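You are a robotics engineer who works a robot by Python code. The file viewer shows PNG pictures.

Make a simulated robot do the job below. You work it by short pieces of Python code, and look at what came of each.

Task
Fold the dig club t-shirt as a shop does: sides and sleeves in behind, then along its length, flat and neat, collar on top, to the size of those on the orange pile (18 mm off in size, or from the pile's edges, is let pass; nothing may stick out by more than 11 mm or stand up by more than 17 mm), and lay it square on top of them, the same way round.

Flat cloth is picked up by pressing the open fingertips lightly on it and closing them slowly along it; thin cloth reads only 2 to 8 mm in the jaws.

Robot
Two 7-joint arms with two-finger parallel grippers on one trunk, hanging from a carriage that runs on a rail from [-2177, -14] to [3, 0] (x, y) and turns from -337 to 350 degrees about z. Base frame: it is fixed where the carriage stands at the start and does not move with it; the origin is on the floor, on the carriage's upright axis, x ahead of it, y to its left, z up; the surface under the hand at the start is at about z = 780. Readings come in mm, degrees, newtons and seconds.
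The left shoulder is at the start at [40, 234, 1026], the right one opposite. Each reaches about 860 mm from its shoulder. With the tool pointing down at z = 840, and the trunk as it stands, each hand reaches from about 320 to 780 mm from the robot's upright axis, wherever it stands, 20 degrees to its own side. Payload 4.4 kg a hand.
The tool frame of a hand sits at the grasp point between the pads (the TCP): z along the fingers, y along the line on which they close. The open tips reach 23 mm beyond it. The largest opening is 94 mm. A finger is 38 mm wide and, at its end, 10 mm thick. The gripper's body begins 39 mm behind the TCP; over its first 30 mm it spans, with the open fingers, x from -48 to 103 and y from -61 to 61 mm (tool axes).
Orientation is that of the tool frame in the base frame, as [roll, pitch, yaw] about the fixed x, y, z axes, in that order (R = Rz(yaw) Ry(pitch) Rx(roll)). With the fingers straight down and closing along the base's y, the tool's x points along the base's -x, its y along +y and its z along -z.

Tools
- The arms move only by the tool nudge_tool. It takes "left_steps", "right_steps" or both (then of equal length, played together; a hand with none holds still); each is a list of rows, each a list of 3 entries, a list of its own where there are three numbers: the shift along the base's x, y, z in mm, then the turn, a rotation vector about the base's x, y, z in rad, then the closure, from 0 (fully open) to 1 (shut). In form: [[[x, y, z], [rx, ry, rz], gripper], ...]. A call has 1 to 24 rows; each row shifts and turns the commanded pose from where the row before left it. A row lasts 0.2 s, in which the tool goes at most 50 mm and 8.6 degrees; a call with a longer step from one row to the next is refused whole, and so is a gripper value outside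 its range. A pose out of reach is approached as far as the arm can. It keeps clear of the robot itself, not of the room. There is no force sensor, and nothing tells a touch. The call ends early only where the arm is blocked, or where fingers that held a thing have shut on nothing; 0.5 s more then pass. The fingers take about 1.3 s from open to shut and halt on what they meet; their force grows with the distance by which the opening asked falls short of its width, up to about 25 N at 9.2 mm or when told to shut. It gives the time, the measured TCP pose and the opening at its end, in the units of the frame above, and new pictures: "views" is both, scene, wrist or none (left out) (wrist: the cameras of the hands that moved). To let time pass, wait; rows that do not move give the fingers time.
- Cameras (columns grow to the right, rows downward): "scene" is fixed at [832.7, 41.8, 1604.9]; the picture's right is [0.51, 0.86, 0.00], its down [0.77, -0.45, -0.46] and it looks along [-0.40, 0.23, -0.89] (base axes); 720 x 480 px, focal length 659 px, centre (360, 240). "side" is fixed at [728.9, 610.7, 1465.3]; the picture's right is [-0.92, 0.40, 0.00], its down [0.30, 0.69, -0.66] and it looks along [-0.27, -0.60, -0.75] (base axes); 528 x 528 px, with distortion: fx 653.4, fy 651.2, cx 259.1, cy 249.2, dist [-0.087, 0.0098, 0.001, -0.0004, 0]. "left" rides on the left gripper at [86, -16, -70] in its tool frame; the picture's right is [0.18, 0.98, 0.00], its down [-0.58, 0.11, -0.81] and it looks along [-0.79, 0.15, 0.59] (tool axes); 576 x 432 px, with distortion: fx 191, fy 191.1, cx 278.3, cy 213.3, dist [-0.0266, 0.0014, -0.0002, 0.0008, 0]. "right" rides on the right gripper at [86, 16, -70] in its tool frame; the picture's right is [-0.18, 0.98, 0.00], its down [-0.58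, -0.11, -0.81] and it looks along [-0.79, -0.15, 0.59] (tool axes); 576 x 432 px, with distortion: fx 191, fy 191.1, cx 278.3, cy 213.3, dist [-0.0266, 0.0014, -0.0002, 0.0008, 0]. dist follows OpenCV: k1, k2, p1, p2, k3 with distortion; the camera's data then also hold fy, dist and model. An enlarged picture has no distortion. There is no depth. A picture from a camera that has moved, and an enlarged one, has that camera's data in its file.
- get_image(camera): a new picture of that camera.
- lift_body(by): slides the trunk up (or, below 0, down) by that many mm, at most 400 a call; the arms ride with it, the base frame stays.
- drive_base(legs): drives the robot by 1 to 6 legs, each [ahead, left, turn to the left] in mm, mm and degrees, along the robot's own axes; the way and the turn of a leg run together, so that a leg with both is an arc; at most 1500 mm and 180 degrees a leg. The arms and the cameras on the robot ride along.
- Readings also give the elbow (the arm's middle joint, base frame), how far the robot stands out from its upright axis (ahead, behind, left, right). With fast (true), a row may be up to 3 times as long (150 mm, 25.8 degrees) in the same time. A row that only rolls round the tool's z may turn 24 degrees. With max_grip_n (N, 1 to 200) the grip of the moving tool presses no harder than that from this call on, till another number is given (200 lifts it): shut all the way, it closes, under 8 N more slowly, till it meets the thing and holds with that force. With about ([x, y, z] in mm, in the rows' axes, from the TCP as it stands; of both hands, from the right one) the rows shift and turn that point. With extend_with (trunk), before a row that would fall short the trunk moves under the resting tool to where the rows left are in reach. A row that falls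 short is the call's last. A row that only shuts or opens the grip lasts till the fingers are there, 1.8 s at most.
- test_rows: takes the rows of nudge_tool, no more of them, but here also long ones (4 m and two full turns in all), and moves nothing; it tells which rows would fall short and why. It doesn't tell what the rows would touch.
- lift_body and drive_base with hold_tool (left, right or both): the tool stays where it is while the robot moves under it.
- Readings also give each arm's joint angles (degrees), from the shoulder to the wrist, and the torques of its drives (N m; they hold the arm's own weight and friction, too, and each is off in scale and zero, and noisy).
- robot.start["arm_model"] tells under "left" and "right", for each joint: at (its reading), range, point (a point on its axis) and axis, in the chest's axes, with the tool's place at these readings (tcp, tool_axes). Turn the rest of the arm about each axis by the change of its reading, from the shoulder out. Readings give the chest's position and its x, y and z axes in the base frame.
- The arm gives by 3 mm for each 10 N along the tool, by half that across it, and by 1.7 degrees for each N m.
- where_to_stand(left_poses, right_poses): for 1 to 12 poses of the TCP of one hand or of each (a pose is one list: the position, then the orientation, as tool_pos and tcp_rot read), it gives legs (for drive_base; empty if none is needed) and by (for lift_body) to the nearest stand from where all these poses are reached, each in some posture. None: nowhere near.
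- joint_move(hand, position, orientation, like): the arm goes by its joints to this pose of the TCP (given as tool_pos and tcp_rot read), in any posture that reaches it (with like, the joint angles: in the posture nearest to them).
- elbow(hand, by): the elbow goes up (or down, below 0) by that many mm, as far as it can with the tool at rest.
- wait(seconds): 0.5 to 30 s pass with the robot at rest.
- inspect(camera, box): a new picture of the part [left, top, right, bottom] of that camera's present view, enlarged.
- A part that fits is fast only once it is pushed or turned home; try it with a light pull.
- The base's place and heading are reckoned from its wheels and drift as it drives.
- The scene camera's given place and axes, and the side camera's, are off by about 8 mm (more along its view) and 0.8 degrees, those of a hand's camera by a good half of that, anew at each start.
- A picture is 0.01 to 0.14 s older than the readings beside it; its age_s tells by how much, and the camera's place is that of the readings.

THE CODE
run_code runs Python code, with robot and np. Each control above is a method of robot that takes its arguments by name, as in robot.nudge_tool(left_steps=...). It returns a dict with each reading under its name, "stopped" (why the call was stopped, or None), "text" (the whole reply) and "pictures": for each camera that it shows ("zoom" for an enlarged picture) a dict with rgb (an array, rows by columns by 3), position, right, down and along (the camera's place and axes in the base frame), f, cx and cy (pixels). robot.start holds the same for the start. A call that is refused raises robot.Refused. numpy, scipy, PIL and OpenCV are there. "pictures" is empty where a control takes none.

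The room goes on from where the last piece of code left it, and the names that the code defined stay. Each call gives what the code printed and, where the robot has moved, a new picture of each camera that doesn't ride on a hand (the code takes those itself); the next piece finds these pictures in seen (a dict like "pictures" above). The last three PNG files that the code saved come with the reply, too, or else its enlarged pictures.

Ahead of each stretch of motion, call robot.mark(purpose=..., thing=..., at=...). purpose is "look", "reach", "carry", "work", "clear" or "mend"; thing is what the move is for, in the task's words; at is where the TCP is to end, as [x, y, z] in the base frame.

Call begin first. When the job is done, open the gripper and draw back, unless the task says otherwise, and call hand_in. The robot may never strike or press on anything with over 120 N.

Request:
begin()

```text
The code runs in /workdir/runs/start0.
t: 0.0
left_tool_pos: [424.6, 337.9, 1054.6]
left_tcp_rot: [180.0, -0.1, -180.0]
left_gripper_width: 94.1
left_joint angles: [136.2, 62.6, -115.1, 112.7, 114.9, -97.9, 47.2]
left_joint torques: [14.8, -5.88, 7.65, -3.34, 0.01, 0.02, 0.05]
left_elbow: [185.9, 554.0, 1159.0]
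right_tool_pos: [573.4, -43.9, 1061.2]
right_tcp_rot: [180.0, 0.0, -180.0]
right_gripper_width: 94.1
right_joint angles: [112.8, 15.2, -94.3, 73.2, 110.7, -98.0, 58.6]
right_joint torques: [23.39, 1.76, 7.57, -2.64, -0.19, 0.06, -0.19]
right_elbow: [381.0, -303.0, 1167.0]
trunk travel left (down, up): [-163.0, 607.0]
robot x, y, heading: [-0.2, -2.4, 0.1]
stands out: [630.0, 90.0, 630.0, 380.0]
chest position: [-0.1, 0.0, 1025.9]
chest axes: [[1.0, 0.0, 0.0], [0.0, 1.0, 0.0], [0.0, 0.0, 1.0]]
at 0 s; pictures: scene, side
```

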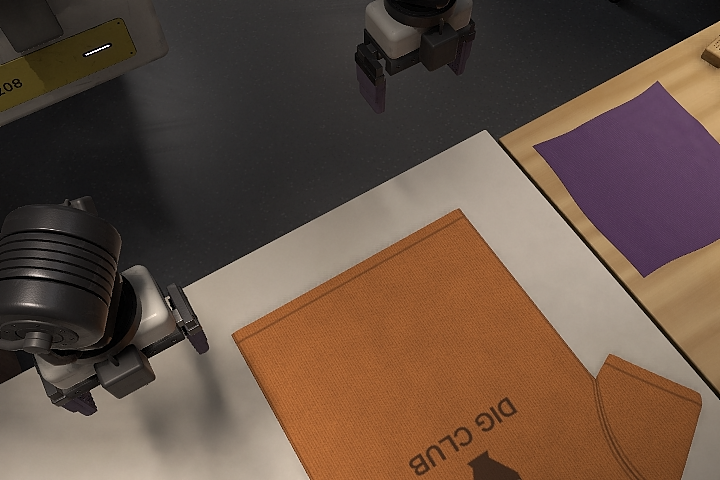

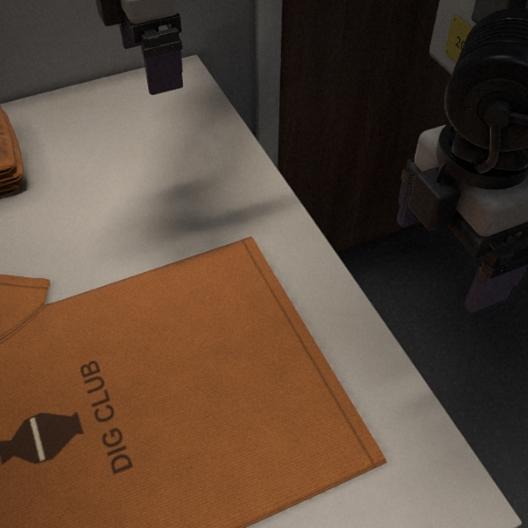

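```python
from PIL import Image
import cv2, json
print(robot.start.keys())
P={}
for c in ['left','right','scene','side']:
    r=robot.get_image(camera=c)
    P[c]=r['pictures'][c]
    print(c,{k:v for k,v in P[c].items() if k!='rgb'})
for c in ['left','right']:
    Image.fromarray(P[c]['rgb']).resize((1152,864),Image.LANCZOS).save(f'{c}0.png')
print(robot.start['arm_model'])
print(robot.start['text'])
```

```text
dict_keys(['stopped', 'text', 't', 'left_tool_pos', 'left_tcp_rot', 'left_gripper_width', 'left_joint angles', 'left_joint torques', 'left_elbow', 'right_tool_pos', 'right_tcp_rot', 'right_gripper_width', 'right_joint angles', 'right_joint torques', 'right_elbow', 'trunk travel left (down, up)', 'robot x, y, heading', 'stands out', 'chest position', 'chest axes', 'pictures', 'arm_model'])
left {'position': array([ 338.1,  321.4, 1124.4]), 'right': array([-1.841e-01,  9.829e-01,  2.000e-04]), 'down': array([0.5804, 0.1086, 0.807 ]), 'along': array([ 0.7932,  0.1488, -0.5904]), 'f': 191.0, 'cx': 278.3, 'cy': 213.3, 'fy': 191.1, 'dist': array([-0.0266,  0.0014, -0.0002,  0.0008,  0.    ]), 'model': 'radial', 'age_s': 0.037}
right {'position': array([ 487.8,  -27.3, 1131.2]), 'right': array([1.847e-01, 9.828e-01, 6.000e-04]), 'down': array([ 0.5798, -0.1094,  0.8073]), 'along': array([ 0.7935, -0.1488, -0.5901]), 'f': 191.0, 'cx': 278.3, 'cy': 213.3, 'fy': 191.1, 'dist': array([-0.0266,  0.0014, -0.0002,  0.0008,  0.    ]), 'model': 'radial', 'age_s': 0.025}
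scene {'position': array([ 832.7,   41.8, 1604.9]), 'right': array([0.5059, 0.8626, 0.    ]), 'down': array([ 0.7668, -0.4497, -0.4581]), 'along': array([-0.3952,  0.2318, -0.8889]), 'f': 659.4, 'cx': 360.0, 'cy': 240.0, 'age_s': 0.023}
side {'position': array([ 728.9,  610.7, 1465.3]), 'right': array([-0.9152,  0.4029,  0.    ]), 'down': array([ 0.3028,  0.688 , -0.6595]), 'along': array([-0.2657, -0.6036, -0.7517]), 'f': 653.4, 'cx': 259.1, 'cy': 249.2, 'fy': 651.2, 'dist': array([-0.087 ,  0.0098,  0.001 , -0.0004,  0.    ]), 'model': 'radial', 'age_s': 0.037}
{'left': {'at': [136.21, 62.61, -115.12, 112.7, 114.9, -97.89, 47.24], 'range': [[-66.0, 170.0], [-23.0, 147.0], [-147.0, 147.0], [2.0, 144.0], [-164.0, 164.0], [-115.0, 115.0], [-172.0, 172.0]], 'point': [[40.0, 161.4, 0.0], [40.0, 234.3, 0.0], [75.8, 334.1, 37.3], [186.2, 553.8, 133.3], [275.9, 498.7, 160.6], [424.9, 337.8, 190.7], [424.8, 337.9, 135.7]], 'axis': [[0.0, -1.0, 0.0], [-0.7218, 0.0, 0.6921], [-0.3184, -0.8879, -0.3321], [0.3927, 0.1953, -0.8987], [-0.6731, 0.7269, -0.1362], [-0.7338, -0.6794, 0.0002], [0.0009, -0.0007, 1.0]], 'slides': [False, False, False, False, False, False, False], 'tcp': [424.7, 337.9, 28.7], 'tool_axes': [[-1.0, -0.0005, 0.0009], [-0.0005, 1.0, 0.0007], [-0.0009, 0.0007, -1.0]]}, 'right': {'at': [112.81, 15.22, -94.3, 73.23, 110.65, -97.97, 58.63], 'range': [[-66.0, 170.0], [-23.0, 147.0], [-147.0, 147.0], [2.0, 144.0], [-164.0, 164.0], [-115.0, 115.0], [-172.0, 172.0]], 'point': [[40.0, -161.4, 0.0], [40.0, -234.4, 0.0], [139.9, -263.9, 42.1], [381.5, -302.6, 141.1], [459.4, -231.1, 166.5], [573.6, -43.9, 197.3], [573.6, -43.9, 142.3]], 'axis': [[0.0, -1.0, 0.0], [0.3877, 0.0, -0.9218], [0.8894, -0.2626, 0.3741], [-0.3685, 0.0724, 0.9268], [0.5156, 0.8455, 0.139], [0.8538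, -0.5206, -0.0004], [-0.0002, 0.0005, -1.0]], 'slides': [False, False, False, False, False, False, False], 'tcp': [573.5, -43.9, 35.3], 'tool_axes': [[-1.0, 0.0001, 0.0002], [0.0001, 1.0, 0.0005], [-0.0002, 0.0005, -1.0]]}}
t: 0.0
left_tool_pos: [424.6, 337.9, 1054.6]
left_tcp_rot: [180.0, -0.1, -180.0]
left_gripper_width: 94.1
left_joint angles: [136.2, 62.6, -115.1, 112.7, 114.9, -97.9, 47.2]
left_joint torques: [14.8, -5.88, 7.65, -3.34, 0.01, 0.02, 0.05]
left_elbow: [185.9, 554.0, 1159.0]
right_tool_pos: [573.4, -43.9, 1061.2]
right_tcp_rot: [180.0, 0.0, -180.0]
right_gripper_width: 94.1
right_joint angles: [112.8, 15.2, -94.3, 73.2, 110.7, -98.0, 58.6]
right_joint torques: [23.39, 1.76, 7.57, -2.64, -0.19, 0.06, -0.19]
right_elbow: [381.0, -303.0, 1167.0]
trunk travel left (down, up): [-163.0, 607.0]
robot x, y, heading: [-0.2, -2.4, 0.1]
stands out: [630.0, 90.0, 630.0, 380.0]
chest position: [-0.1, 0.0, 1025.9]
chest axes: [[1.0, 0.0, 0.0], [0.0, 1.0, 0.0], [0.0, 0.0, 1.0]]
at 0 s; pictures: left0.png, right0.png
```

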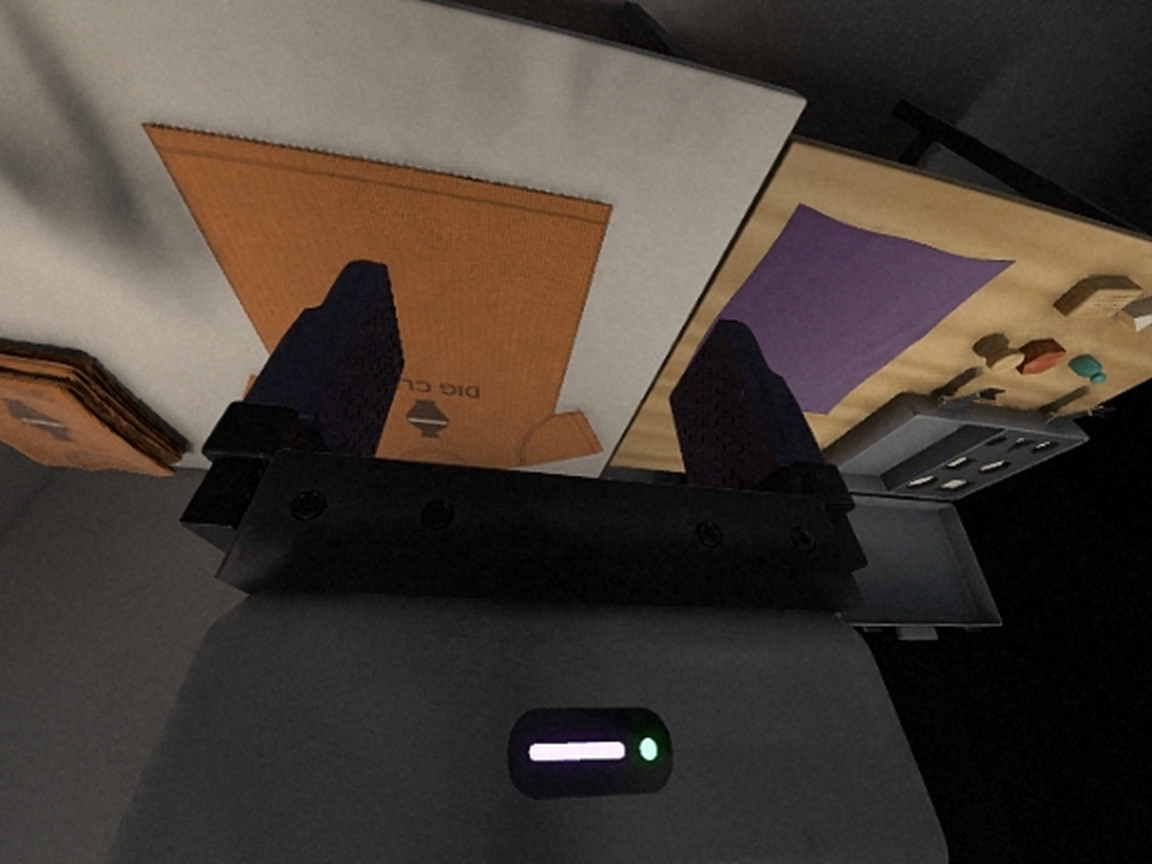

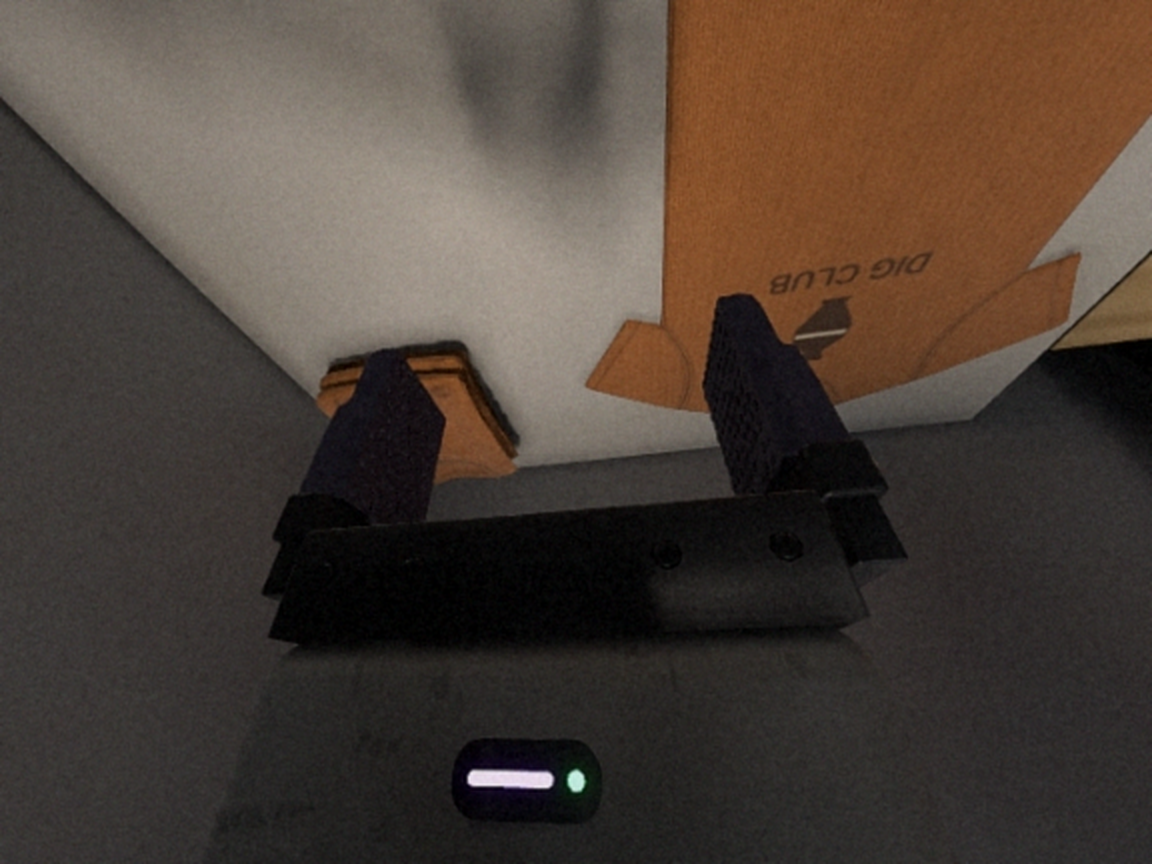

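```python
def proj(cam,X):
    X=np.asarray(X,float)
    d=X-np.asarray(cam['position'])
    x=d@np.asarray(cam['right']); y=d@np.asarray(cam['down']); z=d@np.asarray(cam['along'])
    z=np.where(z<1,np.nan,z)
    x=x/z;y=y/z
    D=cam.get('dist')
    if D is not None:
        k1,k2,p1,p2,k3=D
        r2=x*x+y*y
        f=1+k1*r2+k2*r2**2+k3*r2**3
        x,y=x*f+2*p1*x*y+p2*(r2+2*x*x), y*f+p1*(r2+2*y*y)+2*p2*x*y
    return np.stack([cam['f']*x+cam['cx'],cam.get('fy',cam['f'])*y+cam['cy']],-1)
def ray(cam,uv):
    uv=np.asarray(uv,float).reshape(-1,2)
    K=np.array([[cam['f'],0,cam['cx']],[0,cam.get('fy',cam['f']),cam['cy']],[0,0,1]])
    D=cam.get('dist'); D=np.zeros(5) if D is None else np.asarray(D,float)
    n=cv2.undistortPointsIter(uv.reshape(-1,1,2),K,D,None,None,(cv2.TERM_CRITERIA_COUNT|cv2.TERM_CRITERIA_EPS,50,1e-9)).reshape(-1,2)
    d=n[:,:1]*np.asarray(cam['right'])+n[:,1:]*np.asarray(cam['down'])+np.asarray(cam['along'])
    return d/np.linalg.norm(d,axis=1,keepdims=True)
def onz(cam,uv,z=780):
    d=ray(cam,uv); p=np.asarray(cam['position'])
    return p+d*((z-p[2])/d[:,2])[:,None]
def ortho(cam,z=780,xr=(350,1250),yr=(-700,700),s=1.0,grid=100,gain=1.0):
    # up = +x, left = +y
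    xs=np.arange(xr[1],xr[0],-1/s); ys=np.arange(yr[1],yr[0],-1/s)
    Xg,Yg=np.meshgrid(xs,ys,indexing='ij')
    uv=proj(cam,np.stack([Xg,Yg,np.full_like(Xg,z)],-1))
    uv=np.nan_to_num(uv,nan=-10).astype(np.float32)
    im=cv2.remap(cam['rgb'],uv[...,0],uv[...,1],cv2.INTER_CUBIC)
    im=np.clip(im.astype(float)*gain,0,255).astype(np.uint8).copy()
    if grid:
        ov=im.copy()
        for x in range(int(np.ceil(xr[0]/grid))*grid,int(xr[1])+1,grid):
            r=int(round((xr[1]-x)*s)); cv2.line(ov,(0,r),(im.shape[1],r),(0,255,255),1)
            cv2.putText(im,str(x),(2,r-2),0,0.4,(255,255,0),1);cv2.putText(ov,str(x),(2,r-2),0,0.4,(255,255,0),1)
        for y in range(int(np.ceil(yr[0]/grid))*grid,int(yr[1])+1,grid):
            c=int(round((yr[1]-y)*s)); cv2.line(ov,(c,0),(c,im.shape[0]),(0,255,255),1)
            cv2.putText(im,str(y),(c+2,12),0,0.4,(255,255,0),1);cv2.putText(ov,str(y),(c+2,12),0,0.4,(255,255,0),1)
        im=cv2.addWeighted(im,0.7,ov,0.3,0)
    return im
def save(im,n): Image.fromarray(im).save(n)
save(ortho(P['left'],gain=1.4),'ol.png')
save(ortho(P['right'],gain=1.4),'or.png')
save(np.vstack([ortho(P['scene'],s=.7),ortho(P['side'],s=.7,gain=1.3)]),'os.png')
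```

```text
at 0 s; pictures: ol.png, or.png, os.png
```

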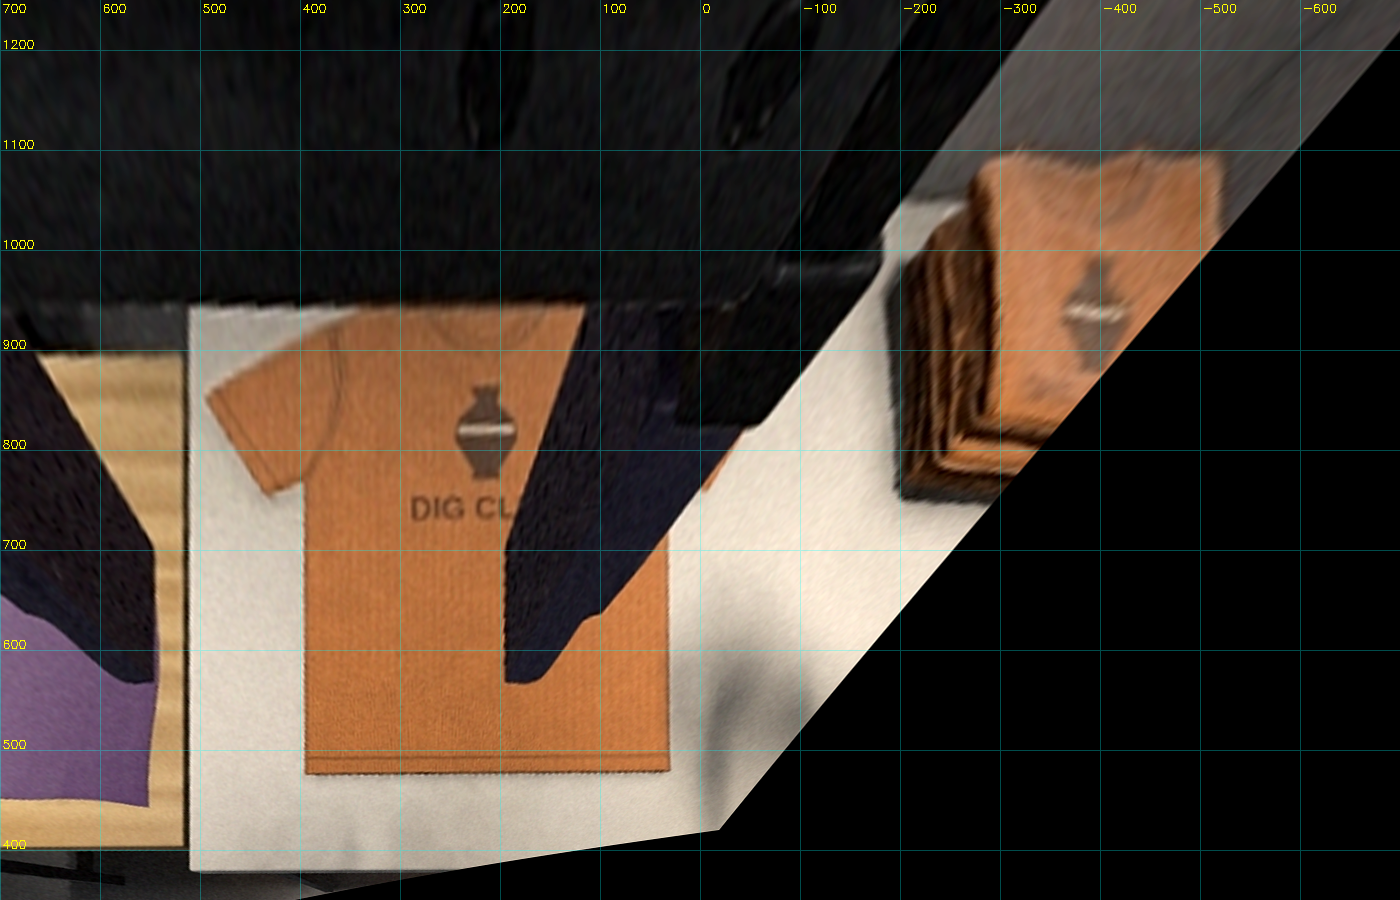

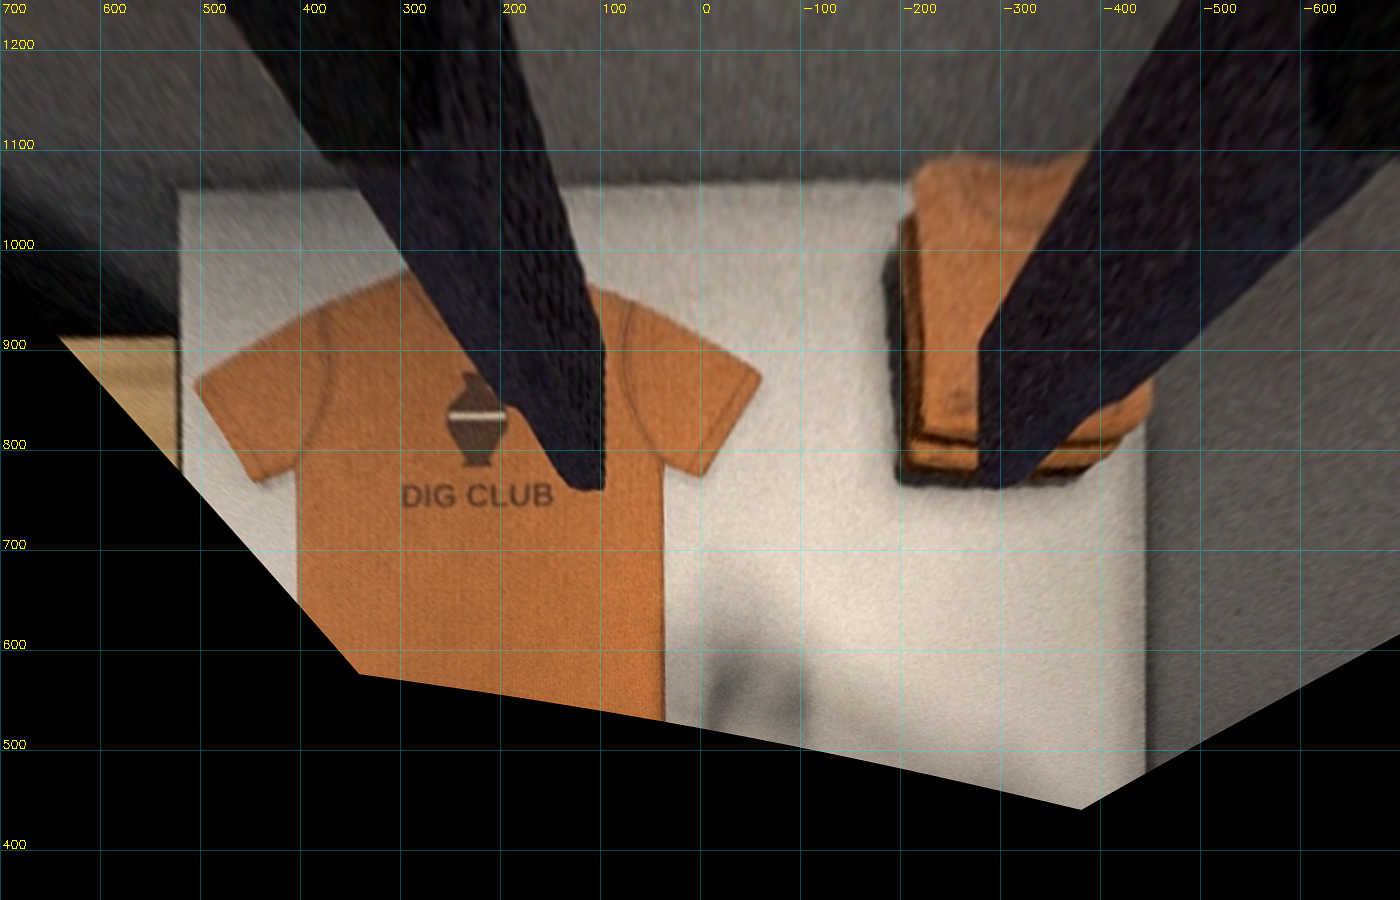

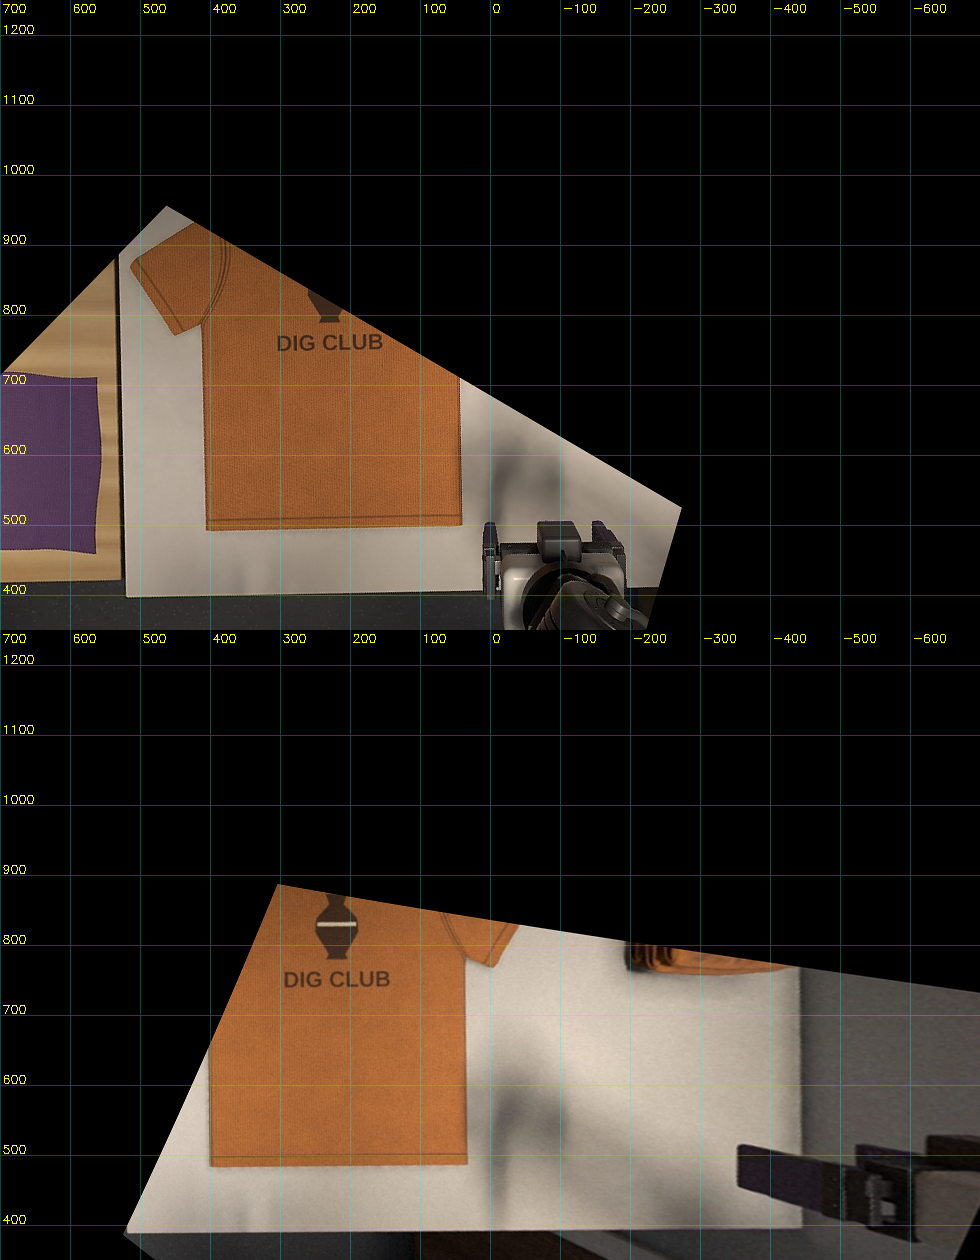

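```python
Z={}
Z['rp']=robot.inspect(camera='right',box=[145,155,275,252])['pictures']['zoom']
Z['lp']=robot.inspect(camera='left',box=[0,160,112,244])['pictures']['zoom']
Z['sp']=robot.inspect(camera='side',box=[0,95,110,205])['pictures']['zoom']
for k in Z:
    print(k,Z[k]['rgb'].shape,{a:b for a,b in Z[k].items() if a!='rgb'})
    im=np.clip(Z[k]['rgb']*1.6,0,255).astype(np.uint8)
    save(cv2.resize(im,None,fx=1.6,fy=1.6,interpolation=cv2.INTER_CUBIC),k+'.png')
```

```text
rp (435, 576, 3) {'position': array([ 487.8,  -27.3, 1131.2]), 'right': array([1.847e-01, 9.828e-01, 6.000e-04]), 'down': array([ 0.5798, -0.1094,  0.8073]), 'along': array([ 0.7935, -0.1488, -0.5901]), 'f': 831.0, 'cx': 590.2, 'cy': 260.9, 'age_s': 0.025}
lp (435, 576, 3) {'position': array([ 338.1,  321.4, 1124.4]), 'right': array([-1.841e-01,  9.829e-01,  2.000e-04]), 'down': array([0.5804, 0.1086, 0.807 ]), 'along': array([ 0.7932,  0.1488, -0.5904]), 'f': 870.6, 'cx': 1351.4, 'cy': 272.0, 'age_s': 0.037}
sp (528, 528, 3) {'position': array([ 728.9,  610.7, 1465.3]), 'right': array([-0.9152,  0.4029,  0.    ]), 'down': array([ 0.3028,  0.688 , -0.6595]), 'along': array([-0.2657, -0.6036, -0.7517]), 'f': 3019.5, 'cx': 1220.1, 'cy': 731.6, 'age_s': 0.037}
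at 0 s; pictures: rp.png, lp.png, sp.png
```

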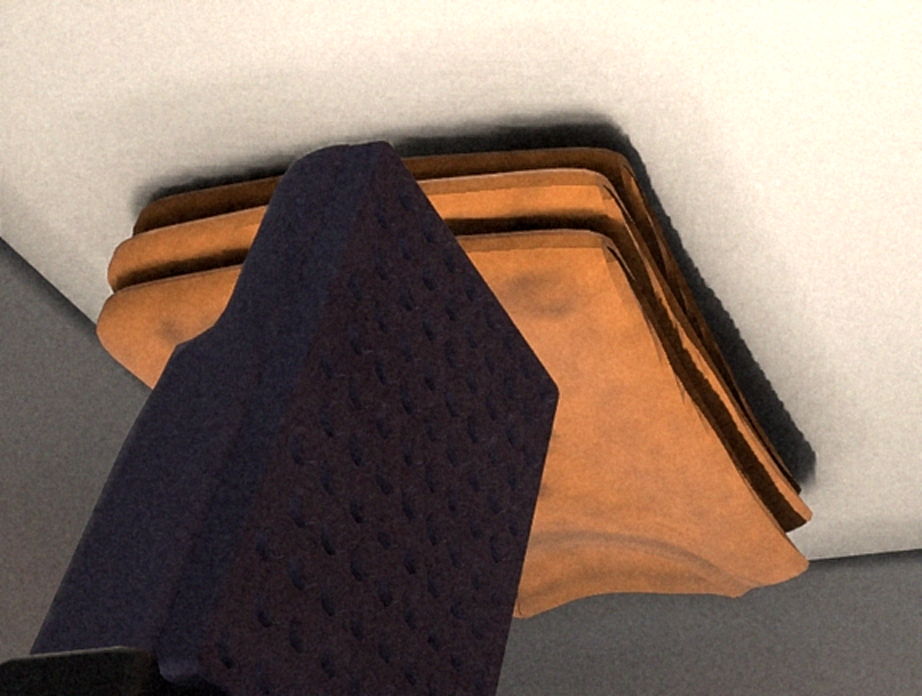

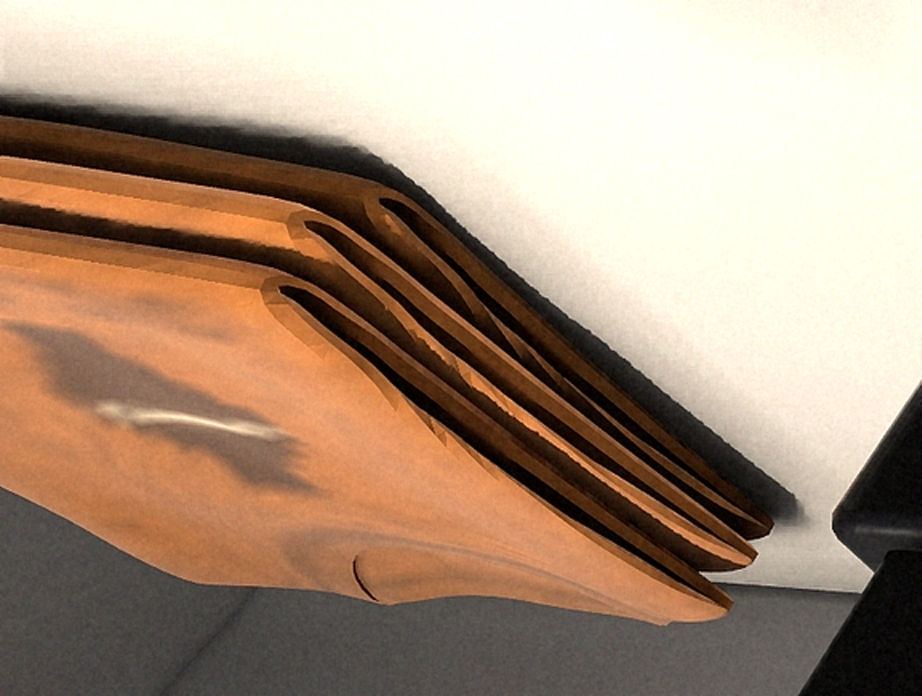

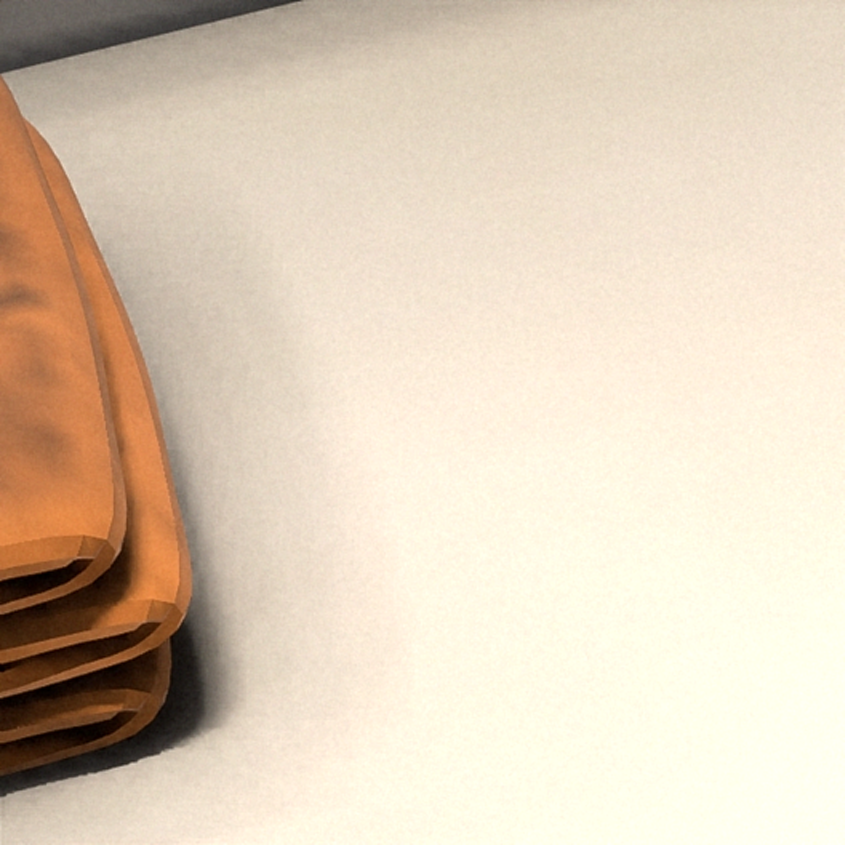

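```python
def tiles(camn,boxes):
    return [robot.inspect(camera=camn,box=list(map(int,b)))['pictures']['zoom'] for b in boxes]
def gridboxes(x0,y0,x1,y1,w,h,ov=0.15):
    nx=max(1,int(np.ceil((x1-x0-w)/(w*(1-ov))))+1); ny=max(1,int(np.ceil((y1-y0-h)/(h*(1-ov))))+1)
    return [[x,y,x+w,y+h] for y in np.linspace(y0,y1-h,ny) for x in np.linspace(x0,x1-w,nx)]
def drawgrid(im,xr,yr,s,grid):
    ov=im.copy()
    for x in range(int(np.ceil(xr[0]/grid))*grid,int(xr[1])+1,grid):
        r=int(round((xr[1]-x)*s)); cv2.line(ov,(0,r),(im.shape[1],r),(0,255,255),1)
        for I in (im,ov): cv2.putText(I,str(x),(2,r-2),0,0.4,(255,255,0),1)
    for y in range(int(np.ceil(yr[0]/grid))*grid,int(yr[1])+1,grid):
        c=int(round((yr[1]-y)*s)); cv2.line(ov,(c,0),(c,im.shape[0]),(0,255,255),1)
        for I in (im,ov): cv2.putText(I,str(y),(c+2,12),0,0.4,(255,255,0),1)
    return cv2.addWeighted(im,0.7,ov,0.3,0)
def mosaic(cams,z=780,xr=(350,1100),yr=(-500,560),s=1.0,grid=100,gain=1.0):
    xs=xr[1]-np.arange(int((xr[1]-xr[0])*s))/s; ys=yr[1]-np.arange(int((yr[1]-yr[0])*s))/s
    Xg,Yg=np.meshgrid(xs,ys,indexing='ij')
    W=np.stack([Xg,Yg,np.full_like(Xg,z)],-1)
    acc=np.zeros(Xg.shape+(3,));ws=np.zeros(Xg.shape)
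    for cam in cams:
        uv=np.nan_to_num(proj(cam,W),nan=-10).astype(np.float32)
        h,w=cam['rgb'].shape[:2]
        wt=np.clip(np.minimum(np.minimum(uv[...,0],w-1-uv[...,0]),np.minimum(uv[...,1],h-1-uv[...,1]))-1,0,30)*(cam['f']/200)**4
        im=cv2.remap(cam['rgb'],uv[...,0],uv[...,1],cv2.INTER_LINEAR)
        acc+=im*wt[...,None];ws+=wt
    im=np.clip(acc/np.maximum(ws,1e-9)[...,None]*gain,0,255).astype(np.uint8)
    return drawgrid(im,xr,yr,s,grid) if grid else im
T0={}
T0['left']=tiles('left',gridboxes(0,20,430,250,144,108))
T0['right']=tiles('right',gridboxes(140,100,576,250,144,108))
save(mosaic([P['left']]+T0['left'],s=1.4,gain=1.4),'ol.png')
save(mosaic([P['right']]+T0['right'],s=1.4,gain=1.4),'or.png')
```

```text
at 0 s; pictures: ol.png, or.png
```

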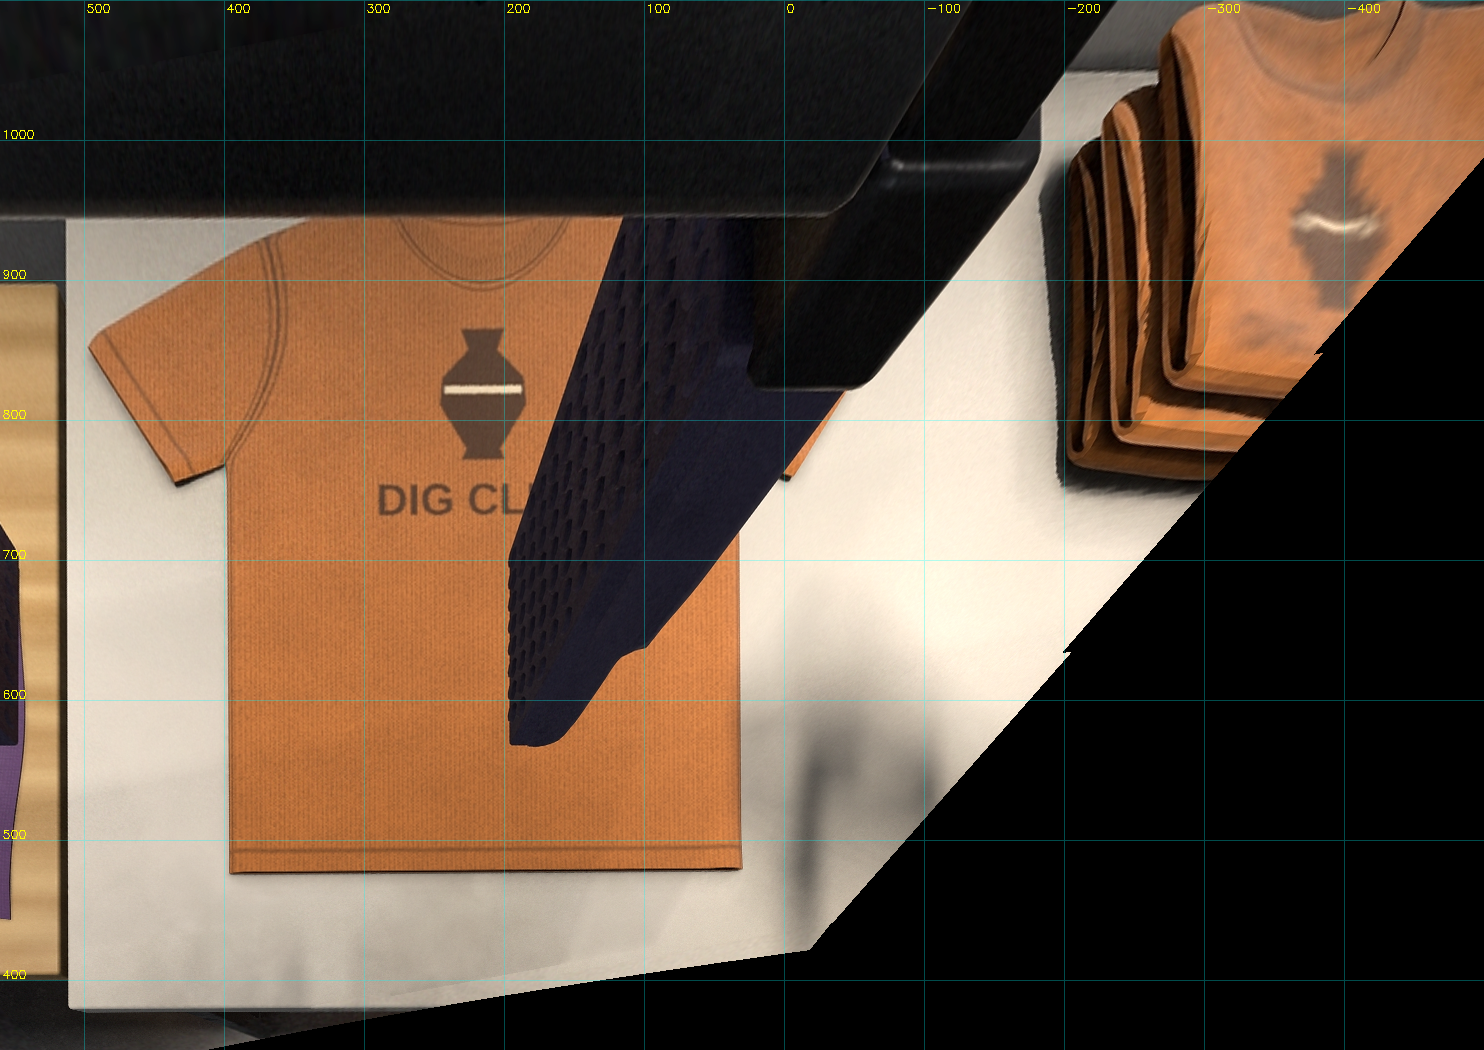

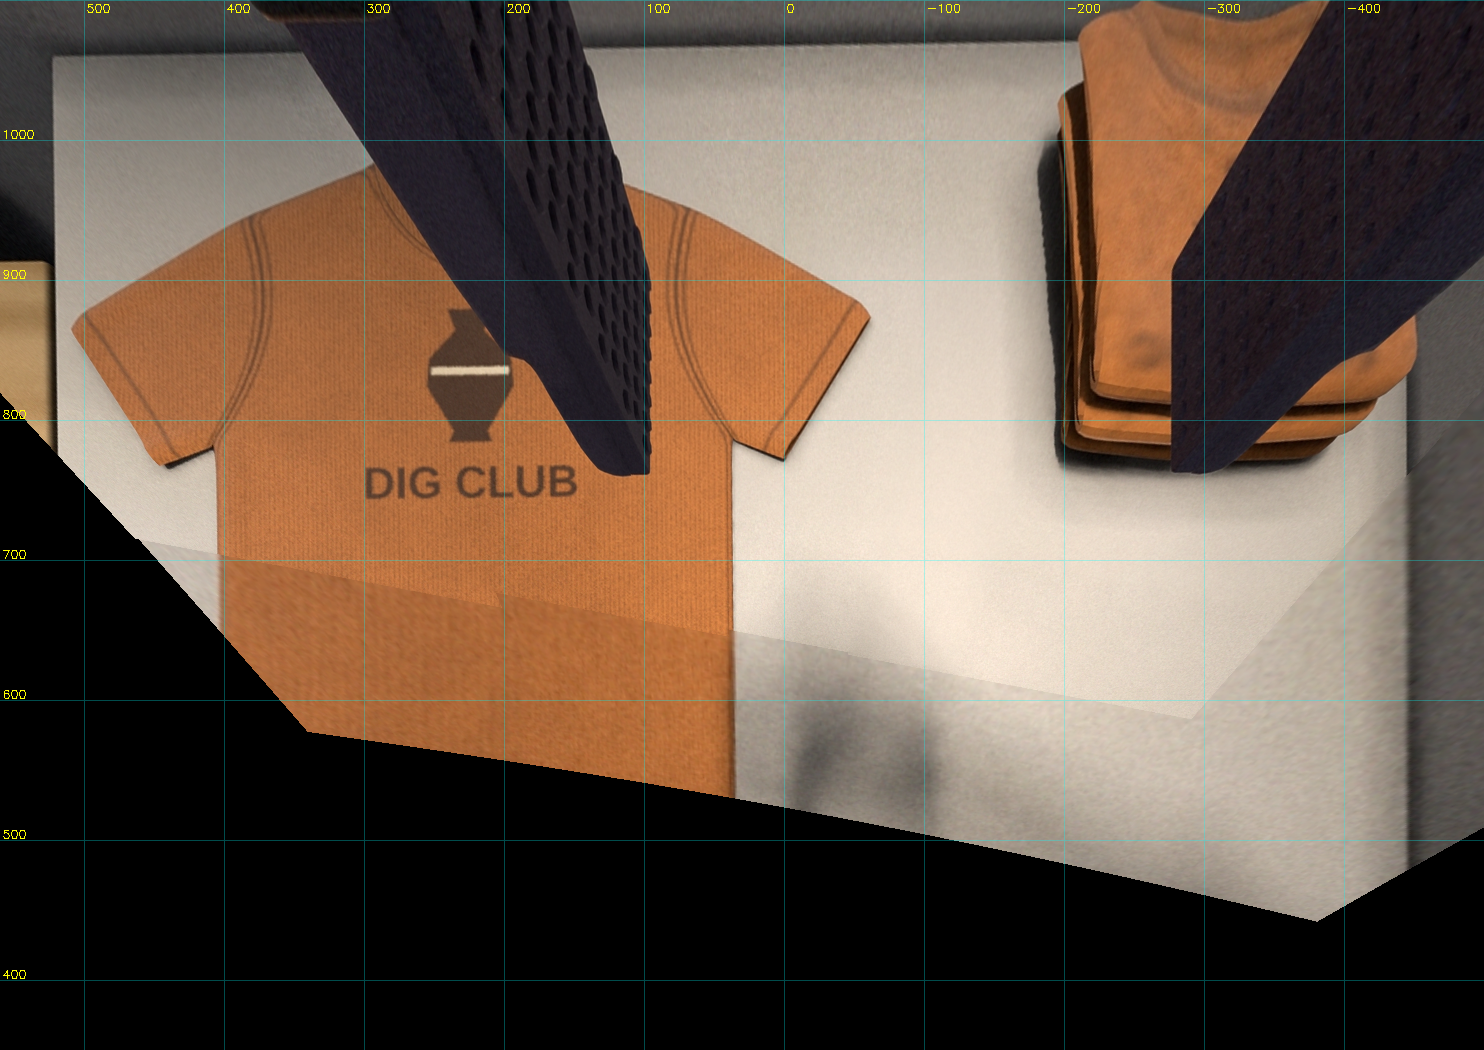

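```python
T0['scene']=tiles('scene',gridboxes(180,100,720,480,240,160))
T0['side']=tiles('side',gridboxes(0,40,528,528,176,176))
save(mosaic([P['scene']]+T0['scene'],s=1.4,gain=1.1),'ol.png')
save(mosaic([P['side']]+T0['side'],s=1.4,gain=1.4),'or.png')
```

```text
at 0 s; pictures: ol.png, or.png
```

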